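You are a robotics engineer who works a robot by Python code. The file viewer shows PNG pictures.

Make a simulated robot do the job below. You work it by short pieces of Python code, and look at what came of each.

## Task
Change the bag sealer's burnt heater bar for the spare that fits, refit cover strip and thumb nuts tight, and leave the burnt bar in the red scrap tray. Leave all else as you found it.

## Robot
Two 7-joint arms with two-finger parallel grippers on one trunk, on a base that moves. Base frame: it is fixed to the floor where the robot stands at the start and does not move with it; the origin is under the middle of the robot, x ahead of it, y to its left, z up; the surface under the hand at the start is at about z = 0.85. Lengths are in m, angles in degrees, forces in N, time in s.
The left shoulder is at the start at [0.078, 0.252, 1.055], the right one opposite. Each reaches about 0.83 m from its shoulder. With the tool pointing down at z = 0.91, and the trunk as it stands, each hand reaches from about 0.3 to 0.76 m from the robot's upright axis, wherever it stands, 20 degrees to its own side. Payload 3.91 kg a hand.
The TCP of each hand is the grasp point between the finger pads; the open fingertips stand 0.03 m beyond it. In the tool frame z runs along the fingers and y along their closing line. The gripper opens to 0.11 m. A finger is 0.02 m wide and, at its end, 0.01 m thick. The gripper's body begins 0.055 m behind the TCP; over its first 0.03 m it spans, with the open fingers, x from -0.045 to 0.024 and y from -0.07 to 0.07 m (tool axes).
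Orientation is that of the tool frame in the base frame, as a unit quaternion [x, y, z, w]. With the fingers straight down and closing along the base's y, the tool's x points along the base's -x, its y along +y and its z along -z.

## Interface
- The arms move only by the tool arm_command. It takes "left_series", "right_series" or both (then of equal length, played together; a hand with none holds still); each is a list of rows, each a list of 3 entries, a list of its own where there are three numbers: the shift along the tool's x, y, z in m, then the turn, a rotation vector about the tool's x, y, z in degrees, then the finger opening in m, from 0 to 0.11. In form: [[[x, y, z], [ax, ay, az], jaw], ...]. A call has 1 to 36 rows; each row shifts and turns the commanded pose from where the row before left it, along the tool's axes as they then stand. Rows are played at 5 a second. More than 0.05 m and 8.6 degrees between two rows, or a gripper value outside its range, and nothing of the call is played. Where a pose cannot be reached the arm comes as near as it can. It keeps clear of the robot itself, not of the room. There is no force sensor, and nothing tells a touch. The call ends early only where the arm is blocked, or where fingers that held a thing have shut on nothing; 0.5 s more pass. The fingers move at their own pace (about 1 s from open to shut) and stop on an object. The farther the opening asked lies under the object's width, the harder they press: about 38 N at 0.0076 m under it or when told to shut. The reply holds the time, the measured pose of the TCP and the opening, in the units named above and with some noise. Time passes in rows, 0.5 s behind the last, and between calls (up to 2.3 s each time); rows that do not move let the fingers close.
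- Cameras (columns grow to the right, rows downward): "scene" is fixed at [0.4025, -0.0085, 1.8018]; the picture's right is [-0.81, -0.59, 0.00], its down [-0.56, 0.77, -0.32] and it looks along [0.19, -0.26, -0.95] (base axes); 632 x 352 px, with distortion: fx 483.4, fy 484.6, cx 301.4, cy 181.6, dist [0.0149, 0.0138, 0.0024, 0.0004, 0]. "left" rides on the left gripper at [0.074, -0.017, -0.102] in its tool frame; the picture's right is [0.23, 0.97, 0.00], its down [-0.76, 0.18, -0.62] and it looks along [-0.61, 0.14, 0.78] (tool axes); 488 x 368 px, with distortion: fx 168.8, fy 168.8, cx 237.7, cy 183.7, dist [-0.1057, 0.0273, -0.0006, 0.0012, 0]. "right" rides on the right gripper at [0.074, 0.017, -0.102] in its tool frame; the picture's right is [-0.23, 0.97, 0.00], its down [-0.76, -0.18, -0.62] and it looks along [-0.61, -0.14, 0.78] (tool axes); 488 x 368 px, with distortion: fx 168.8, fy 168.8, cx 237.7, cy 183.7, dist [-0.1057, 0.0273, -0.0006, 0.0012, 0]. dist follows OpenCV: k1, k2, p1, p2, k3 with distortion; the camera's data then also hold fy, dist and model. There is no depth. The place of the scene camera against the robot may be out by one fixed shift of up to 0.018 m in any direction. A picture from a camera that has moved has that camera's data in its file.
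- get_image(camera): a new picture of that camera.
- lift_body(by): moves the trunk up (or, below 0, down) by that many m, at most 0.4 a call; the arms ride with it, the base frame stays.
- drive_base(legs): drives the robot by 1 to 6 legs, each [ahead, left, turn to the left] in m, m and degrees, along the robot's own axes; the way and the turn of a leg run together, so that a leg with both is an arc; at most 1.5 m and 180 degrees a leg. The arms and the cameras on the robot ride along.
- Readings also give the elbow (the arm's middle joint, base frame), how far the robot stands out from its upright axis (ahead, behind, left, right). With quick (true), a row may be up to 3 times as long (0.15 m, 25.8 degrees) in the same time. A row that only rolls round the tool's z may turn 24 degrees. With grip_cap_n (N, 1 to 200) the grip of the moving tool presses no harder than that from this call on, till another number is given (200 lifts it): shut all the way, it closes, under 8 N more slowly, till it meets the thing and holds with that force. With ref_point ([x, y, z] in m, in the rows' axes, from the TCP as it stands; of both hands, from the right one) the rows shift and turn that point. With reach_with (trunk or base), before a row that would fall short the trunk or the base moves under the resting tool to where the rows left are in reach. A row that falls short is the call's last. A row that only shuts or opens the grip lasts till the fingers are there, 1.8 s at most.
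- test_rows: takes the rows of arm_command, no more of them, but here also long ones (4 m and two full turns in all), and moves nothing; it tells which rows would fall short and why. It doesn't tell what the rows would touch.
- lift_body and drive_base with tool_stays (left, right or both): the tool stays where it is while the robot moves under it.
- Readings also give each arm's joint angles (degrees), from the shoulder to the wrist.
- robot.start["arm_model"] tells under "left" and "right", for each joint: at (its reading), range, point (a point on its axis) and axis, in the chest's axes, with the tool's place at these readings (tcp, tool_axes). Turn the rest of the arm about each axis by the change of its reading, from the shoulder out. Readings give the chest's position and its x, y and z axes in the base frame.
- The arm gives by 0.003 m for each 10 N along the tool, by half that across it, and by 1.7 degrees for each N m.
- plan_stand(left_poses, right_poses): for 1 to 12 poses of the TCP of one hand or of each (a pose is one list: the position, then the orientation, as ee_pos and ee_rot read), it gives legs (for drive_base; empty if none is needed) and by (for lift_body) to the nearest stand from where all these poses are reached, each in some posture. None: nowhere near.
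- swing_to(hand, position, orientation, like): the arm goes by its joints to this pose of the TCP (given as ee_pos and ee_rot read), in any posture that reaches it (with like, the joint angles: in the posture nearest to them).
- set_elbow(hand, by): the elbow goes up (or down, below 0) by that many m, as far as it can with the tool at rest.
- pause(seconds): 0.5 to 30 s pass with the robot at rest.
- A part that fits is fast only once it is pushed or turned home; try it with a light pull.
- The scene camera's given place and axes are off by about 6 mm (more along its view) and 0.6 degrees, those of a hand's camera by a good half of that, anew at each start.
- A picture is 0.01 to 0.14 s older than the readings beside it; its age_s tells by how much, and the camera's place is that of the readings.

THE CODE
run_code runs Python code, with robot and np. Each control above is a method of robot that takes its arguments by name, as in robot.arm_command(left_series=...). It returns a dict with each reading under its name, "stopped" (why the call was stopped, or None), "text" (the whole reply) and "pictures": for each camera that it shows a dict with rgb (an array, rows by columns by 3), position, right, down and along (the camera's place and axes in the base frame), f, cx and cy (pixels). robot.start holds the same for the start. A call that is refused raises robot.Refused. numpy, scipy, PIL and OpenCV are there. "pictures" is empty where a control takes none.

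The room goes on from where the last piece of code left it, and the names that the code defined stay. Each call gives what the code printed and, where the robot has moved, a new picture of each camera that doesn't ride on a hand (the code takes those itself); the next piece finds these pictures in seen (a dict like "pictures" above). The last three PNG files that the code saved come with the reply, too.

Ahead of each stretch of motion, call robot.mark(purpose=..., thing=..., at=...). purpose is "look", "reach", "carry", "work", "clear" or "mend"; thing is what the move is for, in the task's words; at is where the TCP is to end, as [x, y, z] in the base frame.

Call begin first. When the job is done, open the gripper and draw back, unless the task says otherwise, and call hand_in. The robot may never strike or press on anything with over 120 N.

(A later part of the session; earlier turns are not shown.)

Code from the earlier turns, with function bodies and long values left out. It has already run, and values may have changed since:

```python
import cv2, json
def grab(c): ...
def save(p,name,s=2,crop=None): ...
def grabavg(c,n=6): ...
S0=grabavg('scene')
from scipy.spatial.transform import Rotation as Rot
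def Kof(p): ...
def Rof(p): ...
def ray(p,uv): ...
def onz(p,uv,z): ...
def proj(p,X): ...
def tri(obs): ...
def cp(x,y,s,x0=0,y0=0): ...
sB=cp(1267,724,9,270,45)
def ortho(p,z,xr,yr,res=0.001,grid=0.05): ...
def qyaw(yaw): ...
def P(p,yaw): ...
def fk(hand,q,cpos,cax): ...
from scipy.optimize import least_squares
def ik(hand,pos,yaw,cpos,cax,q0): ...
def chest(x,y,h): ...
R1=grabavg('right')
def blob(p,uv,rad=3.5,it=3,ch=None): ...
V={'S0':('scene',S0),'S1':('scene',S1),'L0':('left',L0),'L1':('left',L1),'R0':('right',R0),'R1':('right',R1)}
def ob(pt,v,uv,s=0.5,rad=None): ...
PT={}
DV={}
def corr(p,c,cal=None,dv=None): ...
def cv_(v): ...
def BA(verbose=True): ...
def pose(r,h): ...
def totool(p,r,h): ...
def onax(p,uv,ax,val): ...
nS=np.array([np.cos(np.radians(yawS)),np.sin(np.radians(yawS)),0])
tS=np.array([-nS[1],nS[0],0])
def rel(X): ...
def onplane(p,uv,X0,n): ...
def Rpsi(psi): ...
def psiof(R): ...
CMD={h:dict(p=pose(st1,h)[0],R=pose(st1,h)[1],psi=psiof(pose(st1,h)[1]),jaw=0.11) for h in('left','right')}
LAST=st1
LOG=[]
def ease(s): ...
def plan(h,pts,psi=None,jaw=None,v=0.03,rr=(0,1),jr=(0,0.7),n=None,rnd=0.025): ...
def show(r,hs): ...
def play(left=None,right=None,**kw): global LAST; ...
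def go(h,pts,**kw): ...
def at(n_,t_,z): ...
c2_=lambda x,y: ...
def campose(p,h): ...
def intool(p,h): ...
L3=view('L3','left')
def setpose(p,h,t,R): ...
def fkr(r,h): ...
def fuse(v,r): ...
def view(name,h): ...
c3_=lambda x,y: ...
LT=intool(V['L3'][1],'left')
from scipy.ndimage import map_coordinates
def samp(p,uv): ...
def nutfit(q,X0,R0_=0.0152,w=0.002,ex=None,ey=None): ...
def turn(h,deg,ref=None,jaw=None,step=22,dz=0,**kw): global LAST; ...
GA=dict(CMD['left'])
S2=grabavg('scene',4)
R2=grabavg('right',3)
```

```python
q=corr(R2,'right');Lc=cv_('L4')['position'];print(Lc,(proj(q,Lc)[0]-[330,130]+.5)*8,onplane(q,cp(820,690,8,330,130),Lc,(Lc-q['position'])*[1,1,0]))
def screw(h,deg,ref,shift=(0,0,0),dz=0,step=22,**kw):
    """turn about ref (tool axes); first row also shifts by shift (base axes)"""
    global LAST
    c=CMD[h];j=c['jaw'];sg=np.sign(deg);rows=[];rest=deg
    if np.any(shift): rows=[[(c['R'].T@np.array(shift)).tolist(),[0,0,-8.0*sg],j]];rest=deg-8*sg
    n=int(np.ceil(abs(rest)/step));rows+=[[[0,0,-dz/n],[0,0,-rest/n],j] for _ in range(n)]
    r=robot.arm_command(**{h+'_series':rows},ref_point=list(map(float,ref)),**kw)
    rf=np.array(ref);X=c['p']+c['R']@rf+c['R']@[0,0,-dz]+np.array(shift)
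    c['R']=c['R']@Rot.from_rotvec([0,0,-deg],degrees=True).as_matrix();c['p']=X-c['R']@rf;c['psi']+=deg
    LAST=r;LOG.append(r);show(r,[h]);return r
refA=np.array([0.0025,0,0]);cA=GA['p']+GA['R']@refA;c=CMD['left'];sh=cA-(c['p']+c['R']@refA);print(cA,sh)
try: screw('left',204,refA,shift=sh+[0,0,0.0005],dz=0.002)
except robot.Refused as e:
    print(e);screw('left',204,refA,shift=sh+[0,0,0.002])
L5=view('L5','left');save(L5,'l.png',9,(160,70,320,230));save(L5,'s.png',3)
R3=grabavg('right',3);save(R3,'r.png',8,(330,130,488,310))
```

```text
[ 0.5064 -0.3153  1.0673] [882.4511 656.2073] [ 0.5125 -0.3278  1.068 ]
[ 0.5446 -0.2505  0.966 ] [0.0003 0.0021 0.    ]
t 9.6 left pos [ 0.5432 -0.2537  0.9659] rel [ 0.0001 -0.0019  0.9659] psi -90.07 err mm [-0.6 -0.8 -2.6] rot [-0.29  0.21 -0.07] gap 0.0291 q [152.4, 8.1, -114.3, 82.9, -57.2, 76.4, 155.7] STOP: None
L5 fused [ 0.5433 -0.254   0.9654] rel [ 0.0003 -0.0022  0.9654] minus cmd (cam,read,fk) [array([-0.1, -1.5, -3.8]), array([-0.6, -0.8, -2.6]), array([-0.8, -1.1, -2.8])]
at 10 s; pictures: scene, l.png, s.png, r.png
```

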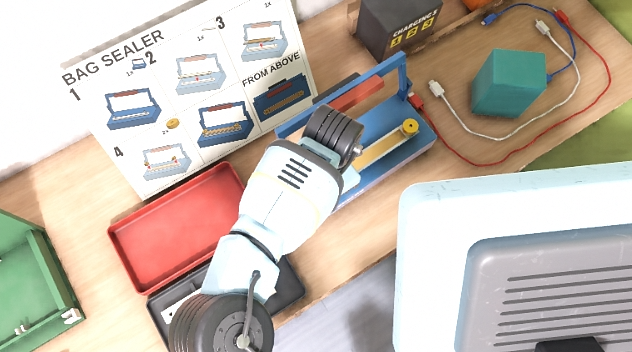

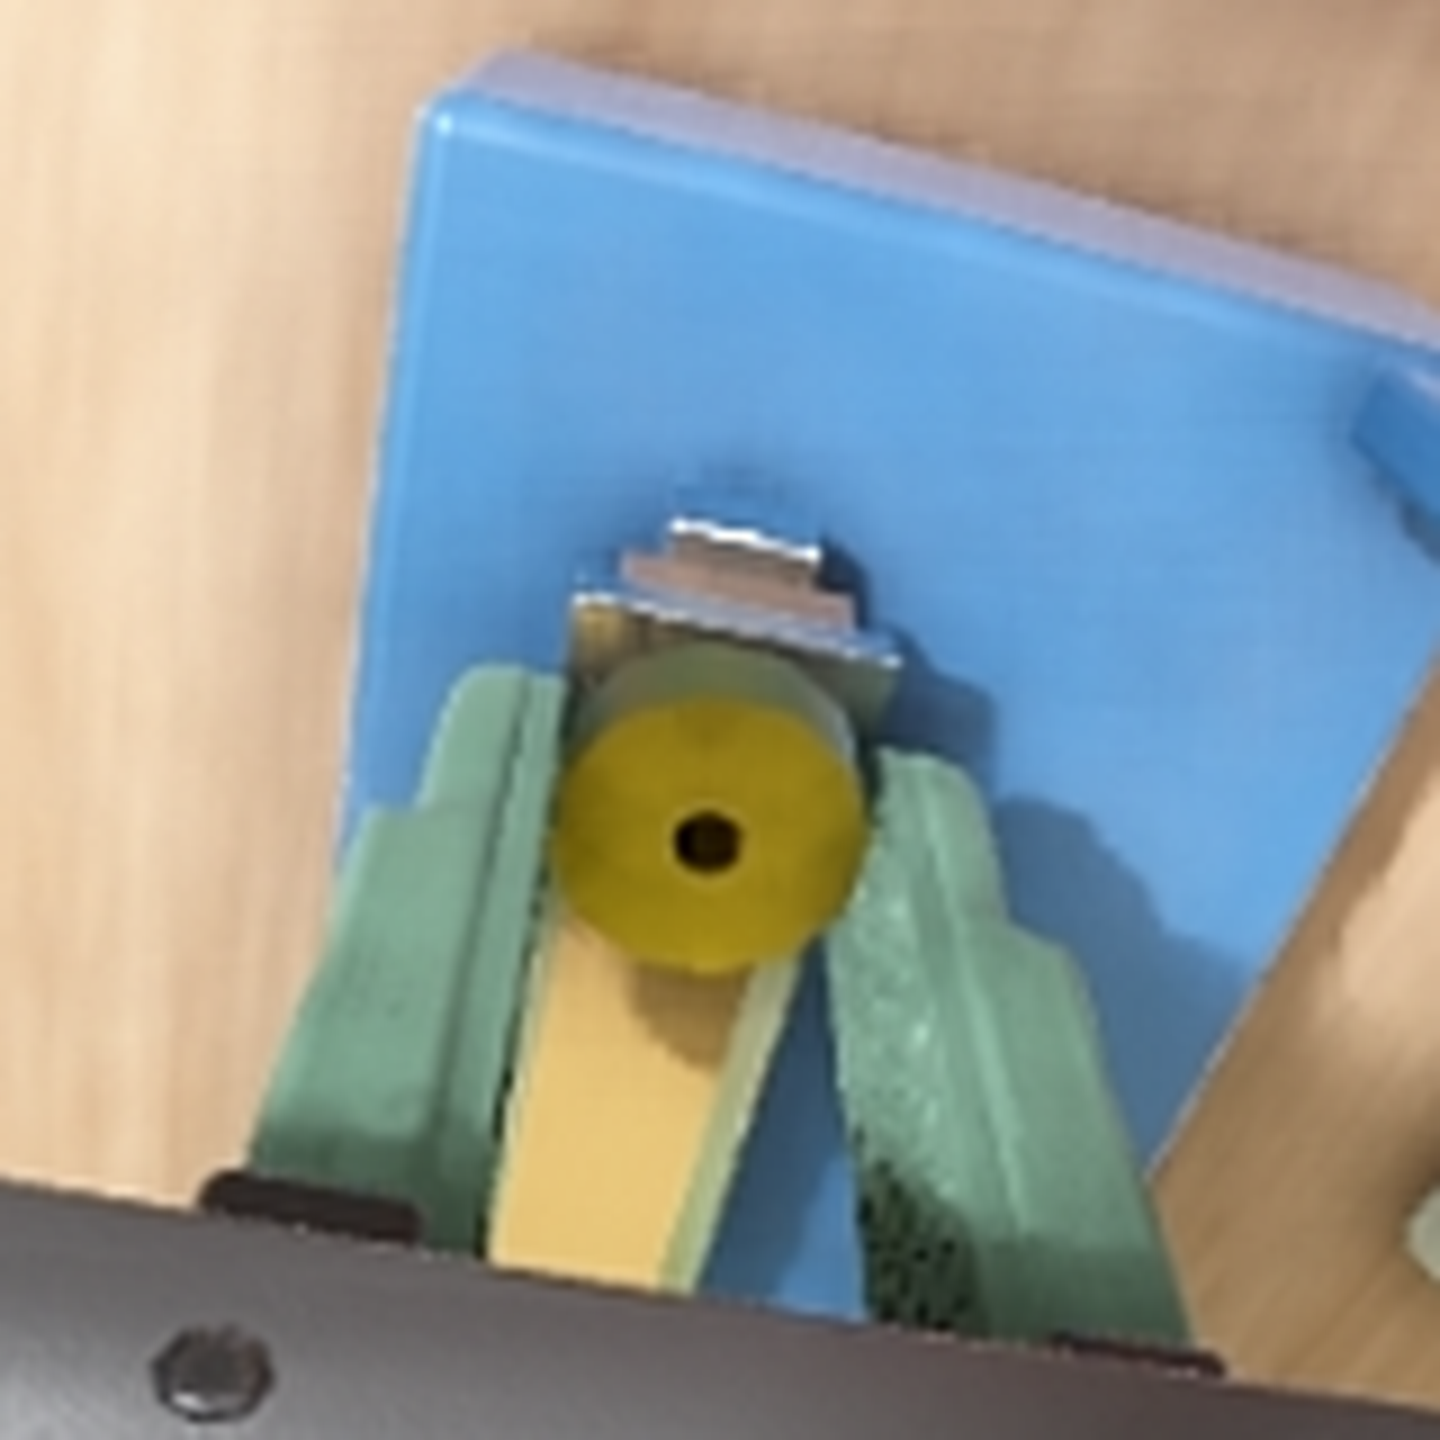

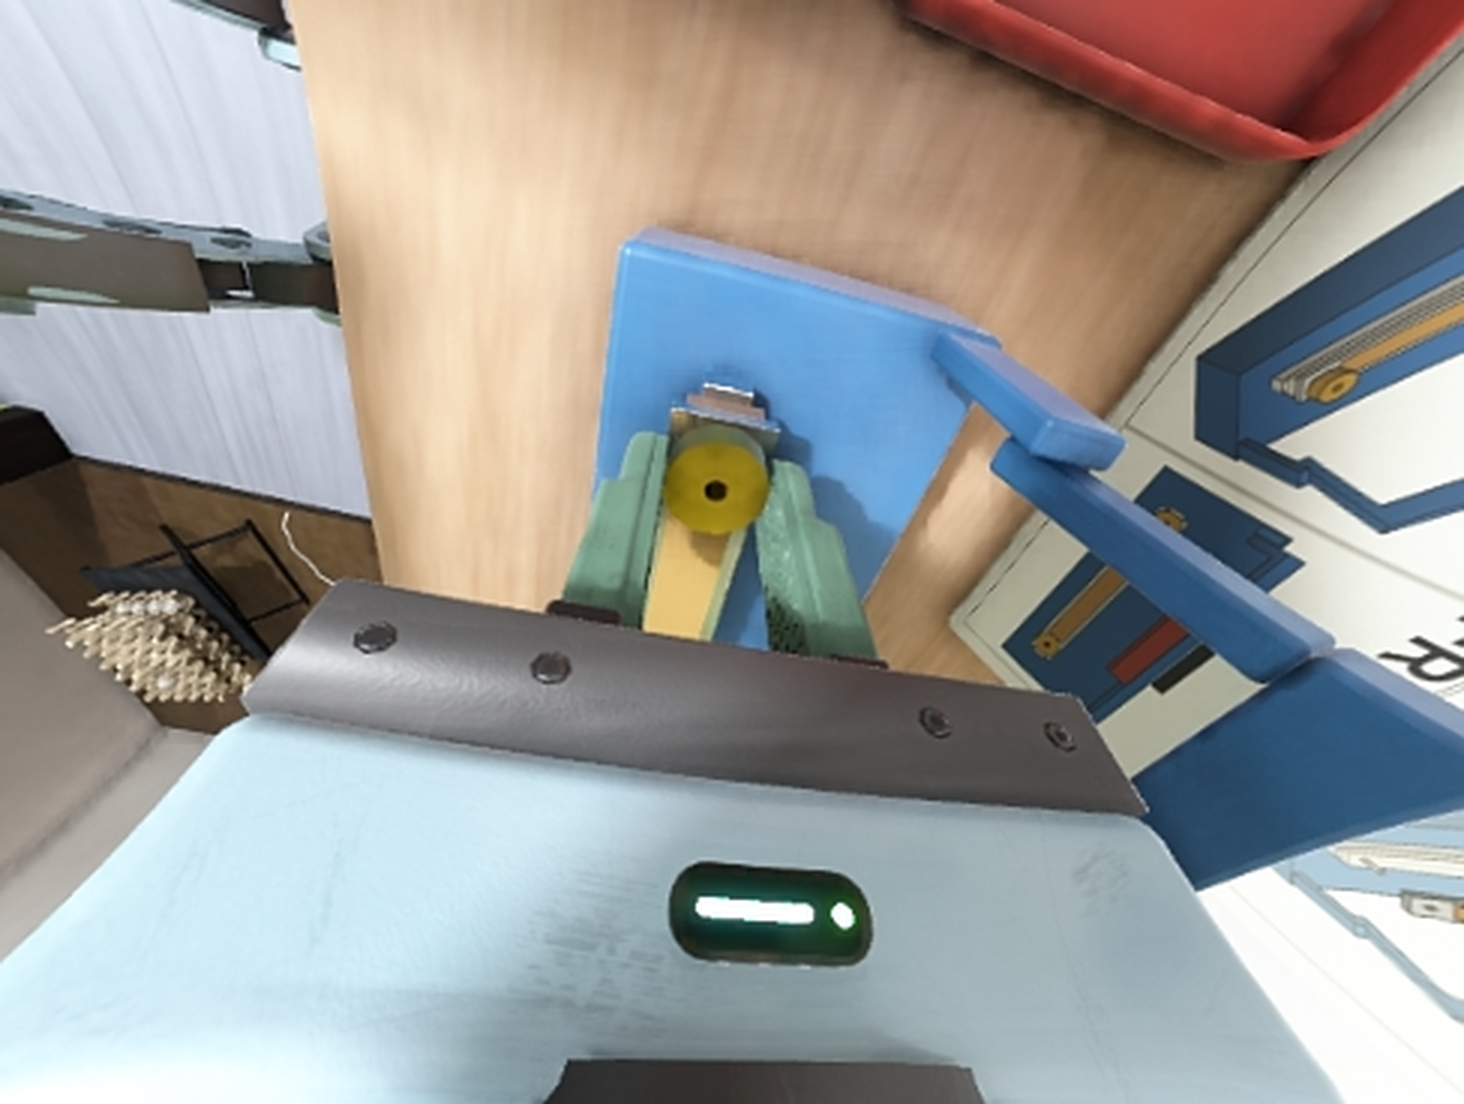

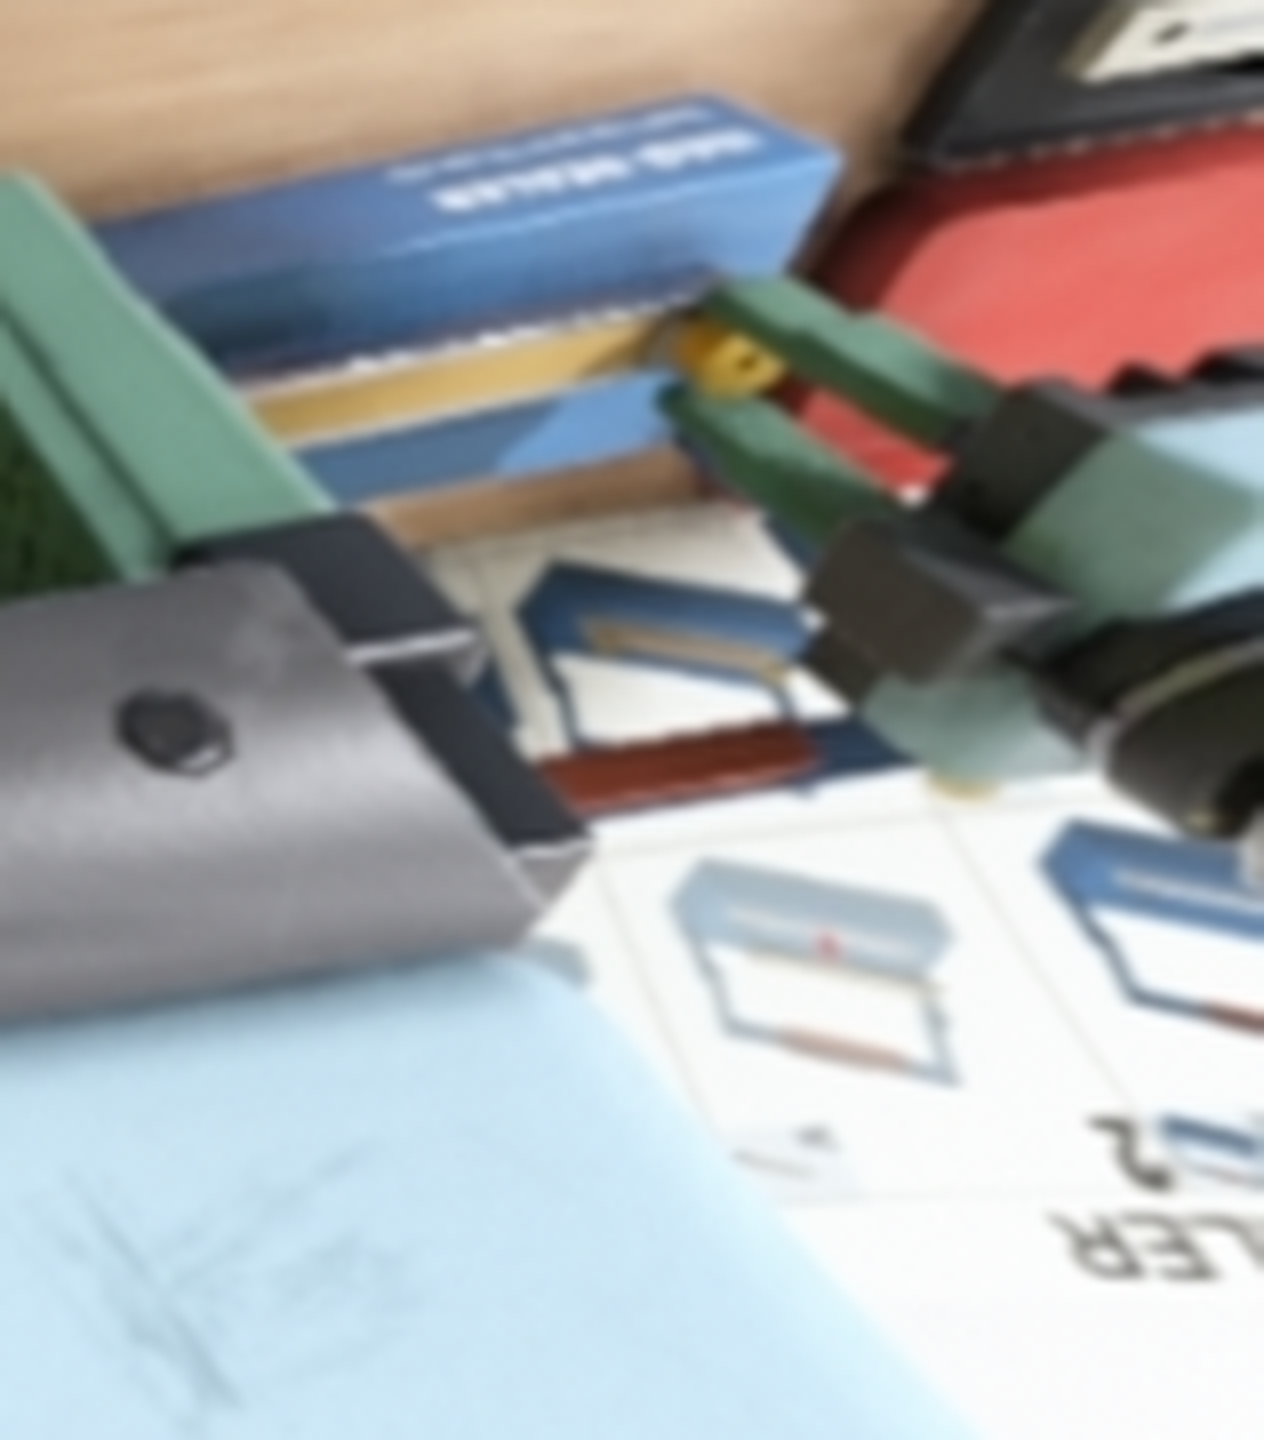

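```python
def shift(a,b,box):
    f=lambda p:cv2.cvtColor(p['rgb'],cv2.COLOR_RGB2GRAY).astype(np.float32)
    A_,B_=f(a),f(b);x0,y0,x1,y1=box;W=np.array([[1,0,x0],[0,1,y0]],np.float32)
    cc,W=cv2.findTransformECC(A_[y0:y1,x0:x1],B_,W,cv2.MOTION_TRANSLATION,(3,100,1e-6),None,3)
    return (W[:,2]-[x0,y0]).round(2),round(cc,3)
def dz(h,d,n=1,**kw): return play(**{h:[[[0,0,-d/n],[0,0,0],CMD[h]['jaw']]]*n},**kw)
dz('left',0.002)
L6=view('L6','left')
for b in[(200,72,235,95),(220,120,262,140),(225,152,252,175),(325,125,380,165),(410,200,460,240)]:print(b,shift(L5,L6,b))
print(proj(cv_('L5'),PT['c1']-[0,0,.002])-proj(cv_('L5'),PT['c1']),proj(cv_('L5'),PT['k1']-[0,0,.002])-proj(cv_('L5'),PT['k1']))
```

```text
t 10.0 left pos [ 0.5432 -0.2537  0.9659] rel [ 0.0001 -0.0019  0.9659] psi -90.00 err mm [-0.6 -0.8 -4.6] rot [-0.29  0.22 -0.  ] gap 0.0291 q [152.4, 8.1, -114.3, 82.9, -57.2, 76.5, 155.8] STOP: None
L6 fused [ 0.5434 -0.2539  0.9654] rel [ 0.0003 -0.002   0.9654] minus cmd (cam,read,fk) [array([-0.1, -1.4, -5.8]), array([-0.6, -0.8, -4.6]), array([-0.5, -0.7, -5. ])]
(200, 72, 235, 95) (array([ 0.36, -0.18]), 0.993)
(220, 120, 262, 140) (array([ 0.05, -0.09]), 0.977)
(225, 152, 252, 175) (array([-0.01,  0.  ]), 0.998)
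(325, 125, 380, 165) (array([-0.09,  0.6 ]), 0.994)
(410, 200, 460, 240) (array([-1.09,  0.98]), 0.998)
[[ 0.3611 -0.2797]] [[ 0.1696 -0.9107]]
at 10 s; pictures: scene
```

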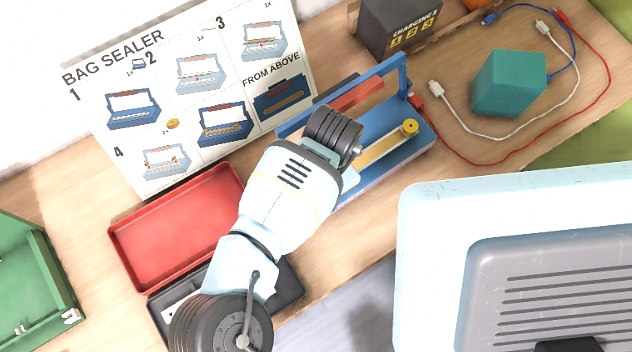

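```python
for nm,b in dict(red=(380,20,470,65),manual=(400,80,470,160),floor=(20,130,110,230),man2=(325,185,385,225),edge=(305,105,335,125)).items():print(nm,shift(L5,L6,b))
q=cv_('L5');X=onz(q,(425,50),0.87);print(proj(q,X-[0,0,.002])-proj(q,X))
S3=grabavg('scene',4);print(blob(S3,sB,3),blob(S0,sB,3),shift(S0,S3,(385,45,415,75)),shift(S0,S3,(470,40,550,120)))
```

```text
red (array([0.12, 1.19]), 0.992)
manual (array([-0.34,  1.22]), 0.999)
floor (array([-0.74, -1.  ]), 0.988)
man2 (array([-0.54,  0.39]), 0.999)
edge (array([0.22, 0.53]), 0.991)
[[-2.053   0.2005]]
(np.float64(410.34353522752804), np.float64(125.03623351231845)) (np.float64(410.35210383941586), np.float64(125.03919789724672)) (array([-0.13, -0.4 ]), 0.783) (array([0.58, 0.29]), 0.68)
at 10 s; pictures: none, as the robot has not moved
```

```python
def rollrows(deg,j,dz=0,step=23.9):
    n=int(np.ceil(abs(deg)/step));return [[[0,0,-dz/n],[0,0,-deg/n],j] for _ in range(n)]
def shiftrow(h,target,j,deg=0): return [[(CMD[h]['R'].T@(np.array(target)-CMD[h]['p'])).tolist(),[0,0,-deg],j]]
cA=np.array([0.5446,-0.251,0.967])
rows=shiftrow('left',cA,0.044)+[[[0,0,0],[0,0,0],0.044]]+rollrows(-330,0.044)
rows=[[[0,0,0.0035],[0,0,0],0.02],[[0,0,0],[0,0,0],0.044]]+shiftrow('left',cA+[0,0,0.0035],0.044,-8)+rollrows(-322,0.044)
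print(robot.test_rows(left_series=rows)['text'])
play(left=rows);La=grab('left')
```

```text
every row is in reach
t 14.0 left pos [ 0.5441 -0.2511  0.9665] rel [0.0001 0.0009 0.9665] psi -60.07 err mm [-0.5 -0.1 -0.5] rot [-0.25  0.06 -0.07] gap 0.044 q [132.0, 12.3, -85.9, 83.2, -81.3, 96.8, -166.8] STOP: None
at 14 s; pictures: scene
```

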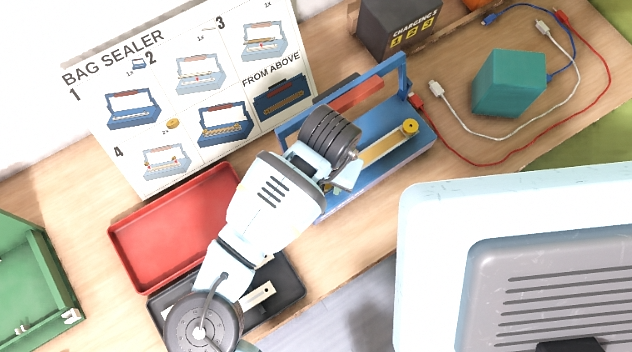

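```python
L7=view('L7','left');print(shift(La,L7,(380,20,470,65)))
LT=intool(L7,'left')
for nm in('L4','L6','L7'):
    q=intool(V[nm][1],'left');print(nm,nutfit(q,onz(q,(238.2,162.9),0.0171)))
save(L7,'l.png',9,(160,70,320,230))
```

```text
L7 fused [ 0.5449 -0.2511  0.9656] rel [0.0008 0.0011 0.9656] minus cmd (cam,read,fk) [array([ 1.2, -0.2, -2.4]), array([-0.5, -0.1, -0.5]), array([ 0.1, -0.2, -1.3])]
(array([-0.14,  0.21]), 0.998)
L4 (array([0.0025, 0.0001, 0.0171]), np.float64(29.16), np.float64(0.0), 0.1)
L6 (array([0.0022, 0.    , 0.0171]), np.float64(29.31), np.float64(1.5), 0.15)
L7 (array([ 0.0021, -0.0004,  0.0171]), np.float64(31.73), np.float64(28.6), 0.42)
at 14 s; pictures: l.png
```

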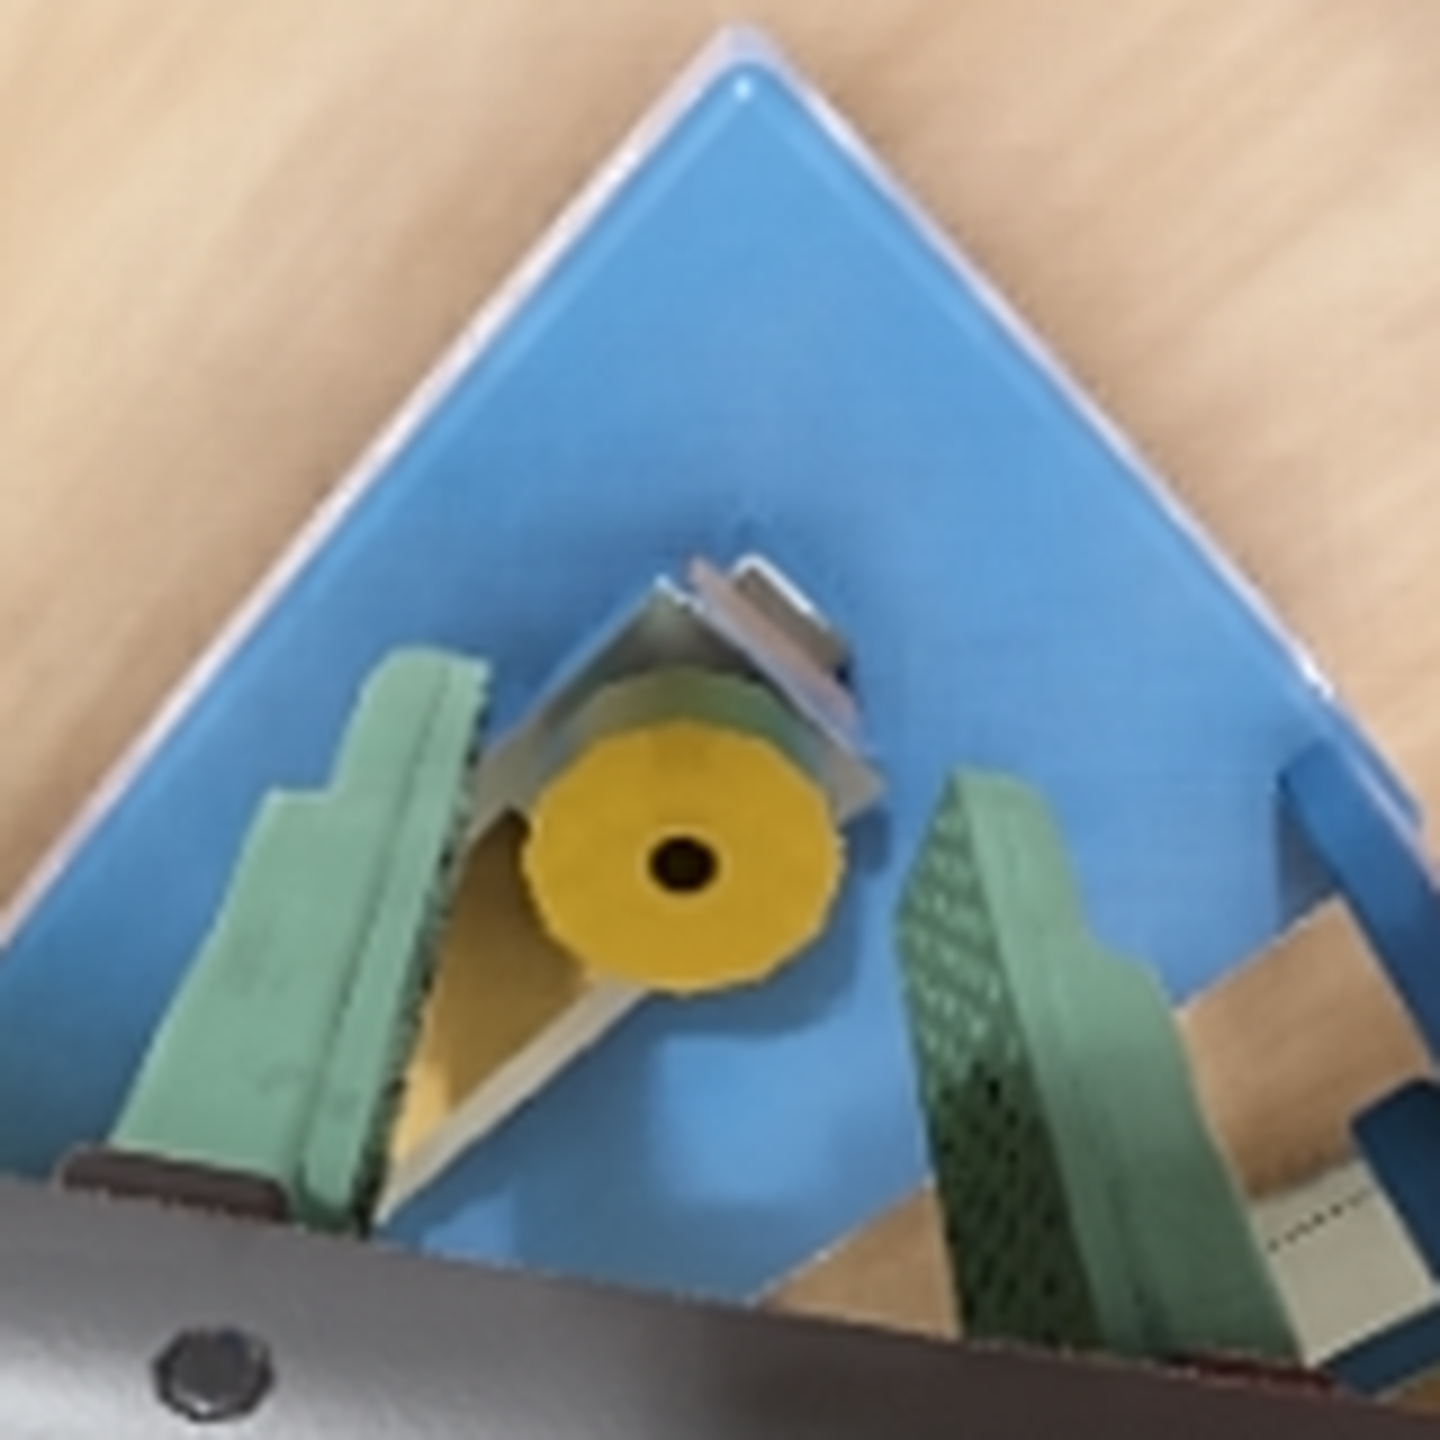

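```python
print(nutfit(LT,onz(LT,(235.6,165.6),0.0171)))
cA=np.array([0.5436,-0.2517,0.967])
rows=shiftrow('left',cA,0.036)+[[[0,0,0],[0,0,0],0.02]]+rollrows(330,0.02,dz=0.004)
play(left=rows)
```

```text
(array([-0.0007, -0.0017,  0.0171]), np.float64(29.09), np.float64(1.2), 0.07)
t 17.8 left pos [ 0.5425 -0.2519  0.9671] rel [-0.0012 -0.0004  0.9671] psi -89.91 err mm [-1.1 -0.2 -3.9] rot [-0.09 -0.07  0.09] gap 0.0271 q [152.8, 8.4, -114.5, 83.2, -57.1, 76.4, 155.8] STOP: None
at 18 s; pictures: scene
```

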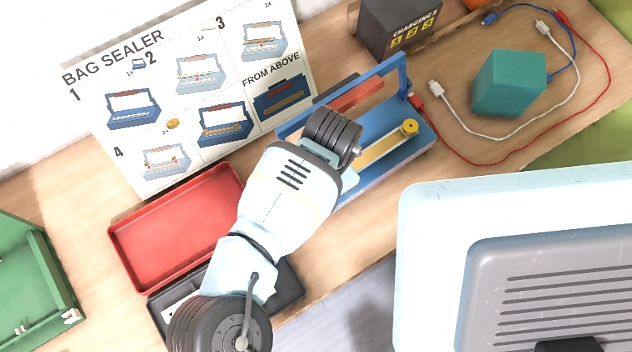

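```python
L8=view('L8','left')
for b in[(200,72,235,95),(220,120,262,140),(225,152,252,175),(325,125,380,165),(410,200,460,240),(380,20,470,65)]:
    try:print(b,shift(L6,L8,b))
    except Exception as e:print(b,'fail')
save(L8,'l.png',9,(160,70,320,230))
```

```text
L8 fused [ 0.5436 -0.2522  0.9667] rel [-0.0001 -0.0003  0.9667] minus cmd (cam,read,fk) [array([ 0.8, -0.9, -5.5]), array([-1.1, -0.2, -3.9]), array([ 0.2, -0.3, -3.4])]
(200, 72, 235, 95) (array([-0.49,  2.7 ]), 0.983)
(220, 120, 262, 140) (array([-0.85,  1.47]), 0.883)
(225, 152, 252, 175) (array([-0.59,  1.84]), 0.98)
(325, 125, 380, 165) (array([-3.03,  1.24]), 0.986)
(410, 200, 460, 240) (array([-6.95, -0.62]), 0.992)
(380, 20, 470, 65) (array([-6.24,  3.1 ]), 0.985)
at 18 s; pictures: l.png
```

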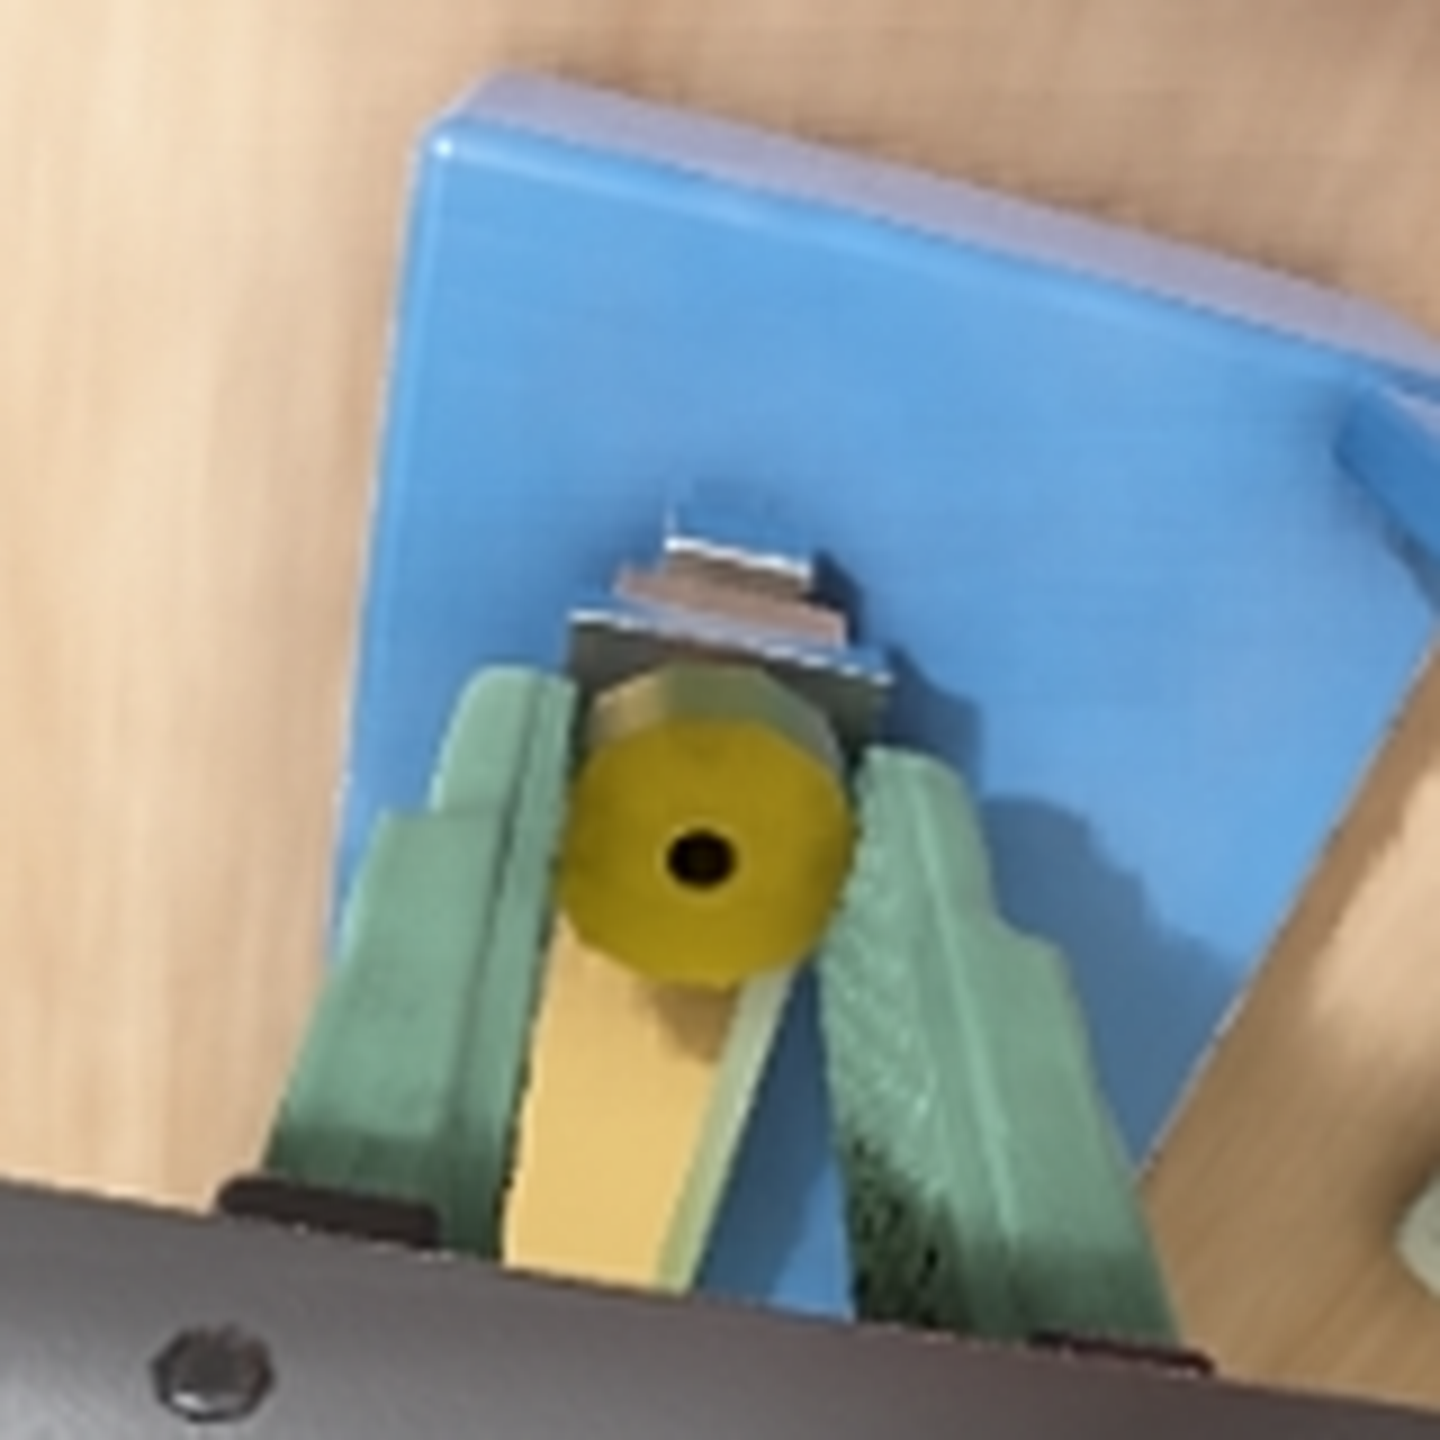

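```python
R4=grabavg('right',6)
u0=cp(930,450,10,330,130)
for nm,p in dict(R1=R1,R2=R2,R3=R3,R4=R4).items():
    s_,cc=shift(R1,p,(383,138,437,158));b=np.array(blob(p,np.array(u0)+s_,1.8,ch=0));print(nm,s_,cc,b-s_)
print(proj(cv_('R1'),PT['nA']+[0,0,.001])-proj(cv_('R1'),PT['nA']))
def relpose(va,vb,feats):
    qa=corr(V[va][1],V[va][0]);X=[];U=[]
    for b,z in feats:
        c0=((b[0]+b[2]-1)/2,(b[1]+b[3]-1)/2);s_,cc=shift(V[va][1],V[vb][1],b);X.append(onz(qa,c0,z));U.append(np.array(c0)+s_)
    f=lambda x:(proj(corr(qa,None,x),X)-np.array(U)).ravel()
    r=least_squares(f,np.zeros(6),x_scale=.001);qb=corr(qa,None,r.x);h=V[va][0]
    return (campose(qb,h)[0]-campose(qa,h)[0])*1000,np.degrees(Rof(qa)@r.x[3:]),r.fun.round(2)
F=[((200,72,222,90),0.89),((228,123,256,136),0.91),((305,105,335,128),0.903),((355,135,380,162),0.95),((430,200,460,228),1.008),((405,35,455,60),0.875),((20,190,85,235),0.2),((50,70,100,105),0.3),((310,195,330,218),0.853)]
print(relpose('L5','L6',F));print(relpose('L6','L8',F))
ims=[cv2.resize(p['rgb'][150:200,400:450],None,fx=9,fy=9,interpolation=cv2.INTER_CUBIC) for p in(R1,R2,R3,R4)]
ims2=[cv2.resize(p['rgb'][120:185,210:270],None,fx=7.5,fy=7.5,interpolation=cv2.INTER_CUBIC) for p in(L3,L6,L7,L8)]
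save(np.vstack([np.hstack(ims),np.hstack(ims2)]),'r.png',1)
```

```text
R1 [-0.03 -0.01] 0.998 [422.5663 174.6211]
R2 [0.63 0.1 ] 0.956 [421.8223 174.7574]
R3 [ 0.19 -0.05] 0.947 [422.9811 174.6908]
R4 [ 0.29 -0.17] 0.948 [423.1719 175.17  ]
[[0.3421 0.2276]]
(array([0.0443, 0.0524, 0.1141]), array([-0.0636,  0.0687,  0.3434]), array([-0.09, -0.09,  0.16,  0.01, -0.18, -0.05, -0.12,  0.07,  0.07, -0.06,  0.19,  0.22,  0.05,  0.06, -0.02,  0.09, -0.16, -0.21]))
(array([0.7874, 2.5082, 1.9471]), array([ 0.038, -0.228, -0.199]), array([ 0.02,  0.17, -0.02,  0.17, -0.12, -0.13, -0.2 , -0.12,  0.21, -0.12,  0.08,  0.18,  0.09, -0.13, -0.08, -0.09, -0.11, -0.03]))
at 18 s; pictures: r.png
```

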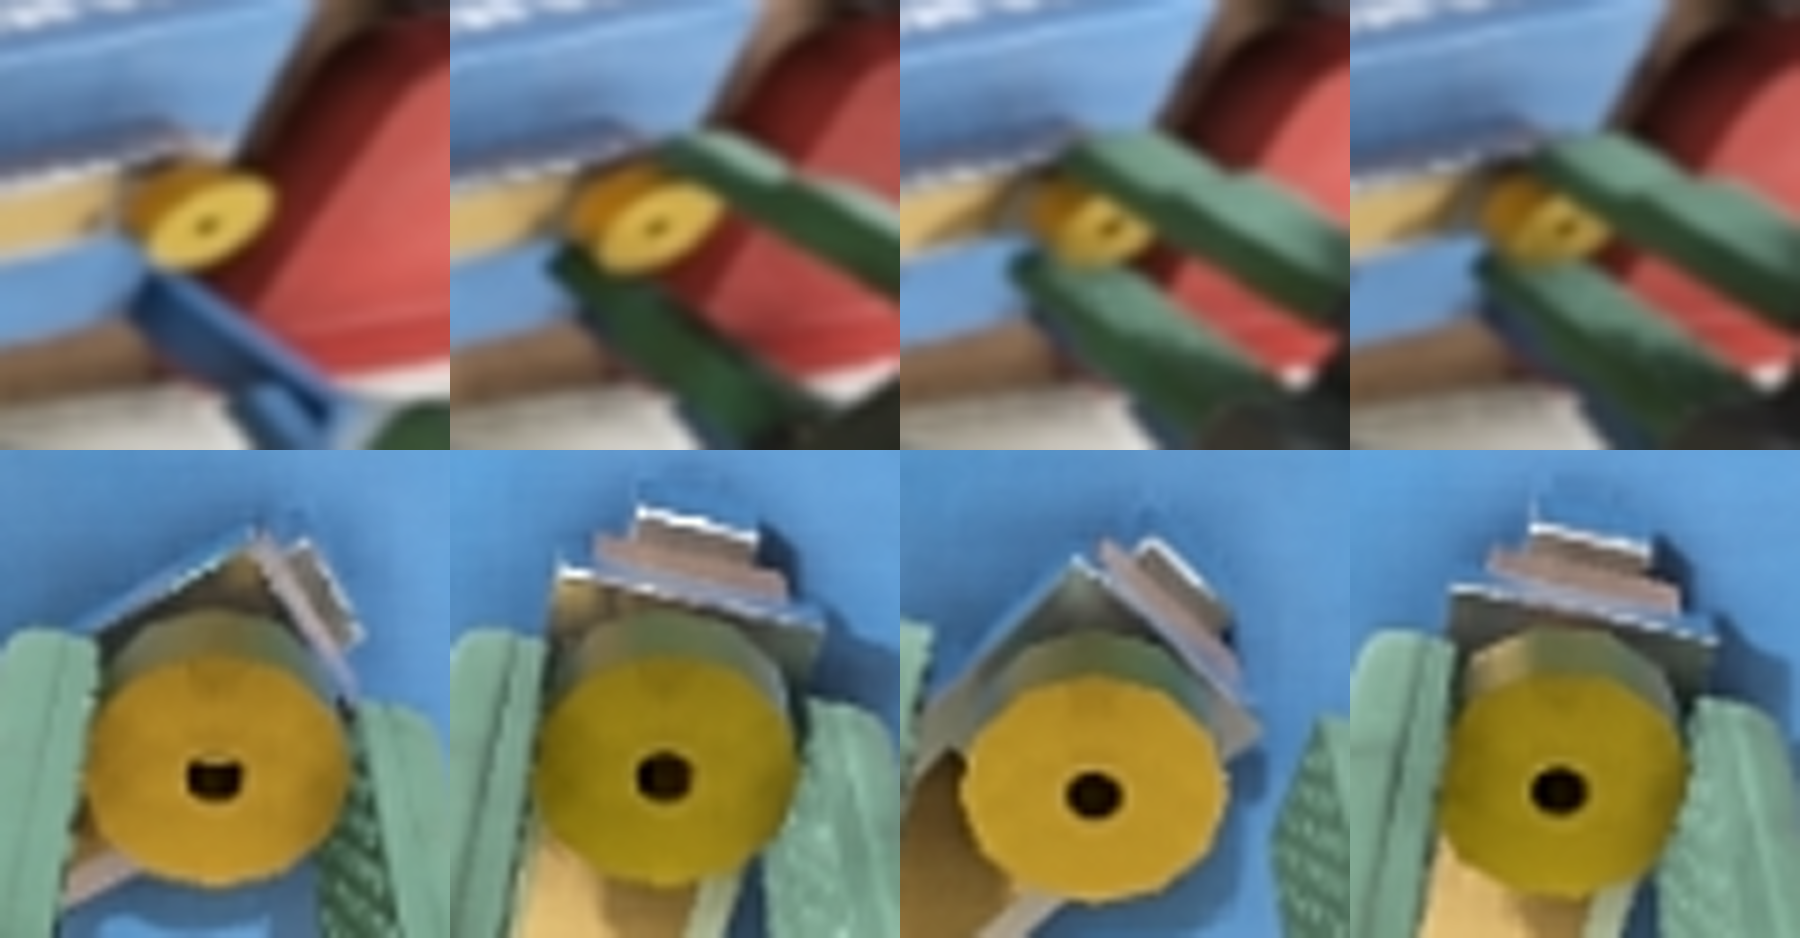

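```python
rows=[[[0,0,0.003],[0,0,0],0.02],[[0,0,0],[0,0,0],0.042]]+rollrows(-330,0.042)+[[[0,0,0],[0,0,0],0.02]]+rollrows(330,0.02,dz=0.0045)
play(left=rows)
```

```text
t 25.7 left pos [ 0.5427 -0.2511  0.9686] rel [-0.0012  0.0004  0.9686] psi -89.91 err mm [-0.9  0.6 -3.9] rot [0.   0.   0.09] gap 0.0288 q [152.8, 8.3, -114.0, 82.9, -57.2, 77.1, 155.9] STOP: None
at 26 s; pictures: scene
```

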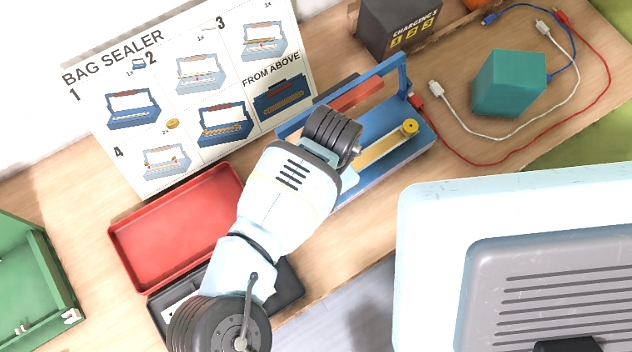

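```python
L9=view('L9','left');print(relpose('L8','L9',F),shift(L8,L9,(225,152,252,175)))
R5=grabavg('right',6);s_,cc=shift(R1,R5,(383,138,437,158));print(np.array(blob(R5,np.array(u0)+s_+[1,.7],1.8,ch=0))-s_)
save(L9,'l.png',9,(160,70,320,230))
```

```text
L9 fused [ 0.5431 -0.2519  0.9682] rel [-0.0006 -0.0002  0.9682] minus cmd (cam,read,fk) [array([ 0. , -1.4, -4.4]), array([-0.9,  0.6, -3.9]), array([-0.5,  0.3, -4.5])]
(array([ 0.0782, -0.4444,  0.8827]), array([ 0.0463,  0.2256, -0.0025]), array([-0.33, -0.11,  0.11,  0.21,  0.23,  0.11,  0.14,  0.04, -0.21, -0.22,  0.2 , -0.01, -0.11,  0.02,  0.06,  0.09, -0.07,  0.17])) (array([ 0.07, -0.41]), 0.991)
[423.3698 175.2324]
at 26 s; pictures: l.png
```

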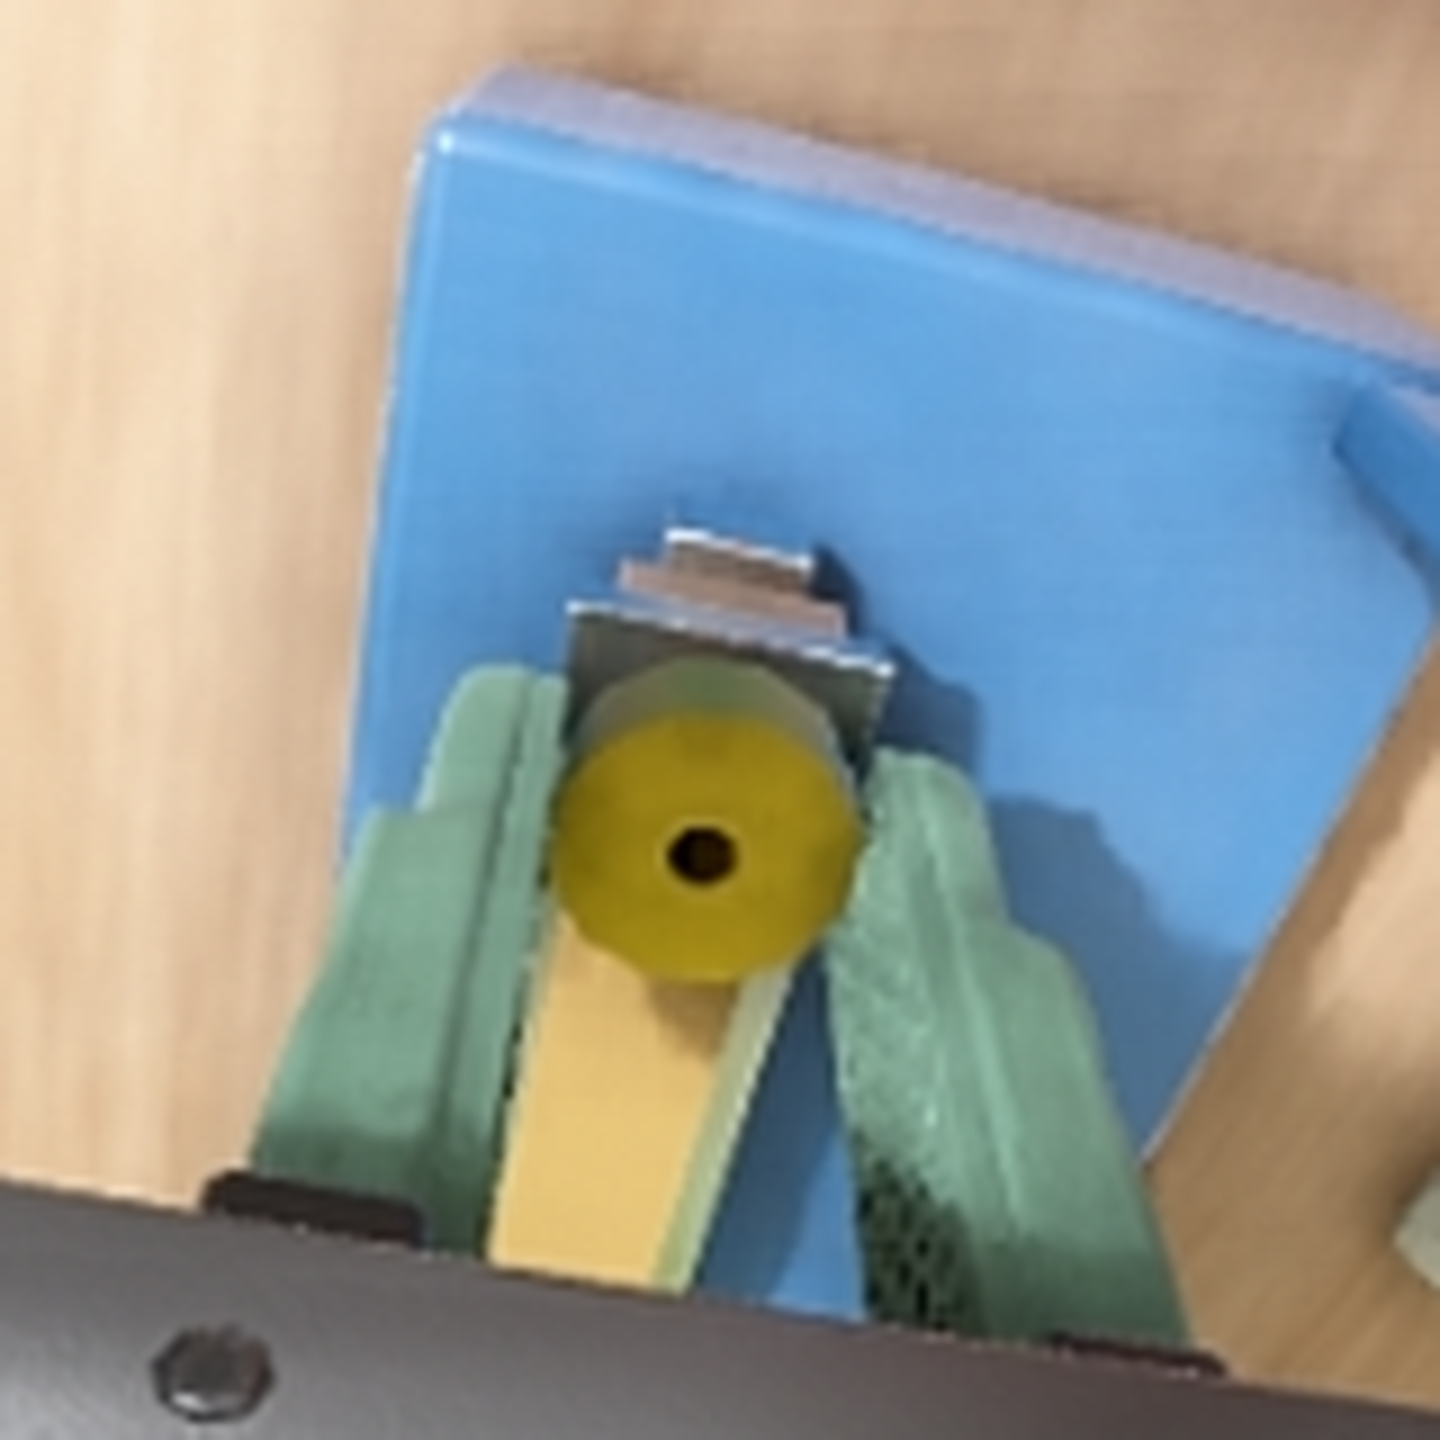

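```python
dz('left',0.003,2)
L10=view('L10','left');print(relpose('L9','L10',F),shift(L9,L10,(225,152,252,175)))
```

```text
t 26.2 left pos [ 0.5427 -0.2511  0.9686] rel [-0.0012  0.0004  0.9686] psi -89.75 err mm [-0.9  0.6 -6.9] rot [0.09 0.07 0.25] gap 0.0288 q [152.8, 8.3, -114.0, 82.9, -57.2, 77.2, 155.9] STOP: None
L10 fused [ 0.5432 -0.2518  0.9682] rel [-0.0005 -0.0001  0.9682] minus cmd (cam,read,fk) [array([ 0.1, -1.4, -7.5]), array([-0.9,  0.6, -6.9]), array([-0.5,  0.5, -7.6])]
(array([ 0.0423, -0.093 , -0.1018]), array([ 0.1725, -0.0737,  0.3492]), array([-0.1 , -0.09, -0.01,  0.06, -0.03, -0.03,  0.02,  0.18, -0.06, -0.24,  0.24,  0.16,  0.08,  0.12, -0.08,  0.02, -0.09,  0.08])) (array([ 0.02, -0.01]), 0.998)
at 26 s; pictures: scene
```

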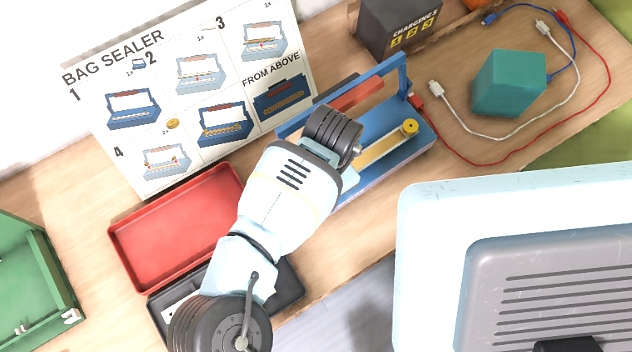

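```python
rows=[[[0,0,0.0063],[0,0,0],0.02],[[0,0,0],[0,0,0],0.042]]+rollrows(-330,0.042)+[[[0,0,0],[0,0,0],0.02]]+rollrows(330,0.02,dz=0.0045)
play(left=rows)
L11=view('L11','left');print(relpose('L9','L11',F),shift(L9,L11,(225,152,252,175)))
R5=grabavg('right',6);s_,cc=shift(R1,R5,(383,138,437,158));print(np.array(blob(R5,np.array(u0)+s_+[1.3,.9],1.8,ch=0))-s_)
save(L11,'l.png',9,(160,70,320,230))
```

```text
t 33.6 left pos [ 0.5427 -0.2509  0.9691] rel [-0.0013  0.0006  0.9691] psi -90.07 err mm [-0.9  0.8 -4.6] rot [-0.29  0.21 -0.07] gap 0.0288 q [152.7, 8.5, -114.0, 83.2, -57.4, 76.9, 155.9] STOP: None
L11 fused [ 0.5432 -0.2516  0.9689] rel [-0.0006  0.0001  0.9689] minus cmd (cam,read,fk) [array([-0.2, -0.8, -5.4]), array([-0.9,  0.8, -4.6]), array([-0.2,  0.3, -4.4])]
(array([0.0062, 0.0718, 0.3699]), array([-0.031 , -0.1348, -0.3414]), array([ 0.35, -0.01, -0.28,  0.03,  0.04,  0.04, -0.07, -0.04, -0.14, -0.01,  0.21, -0.11, -0.09,  0.1 , -0.07,  0.15, -0.07,  0.18])) (array([0.05, 0.26]), 0.997)
[423.9755 175.3679]
at 34 s; pictures: scene, l.png
```

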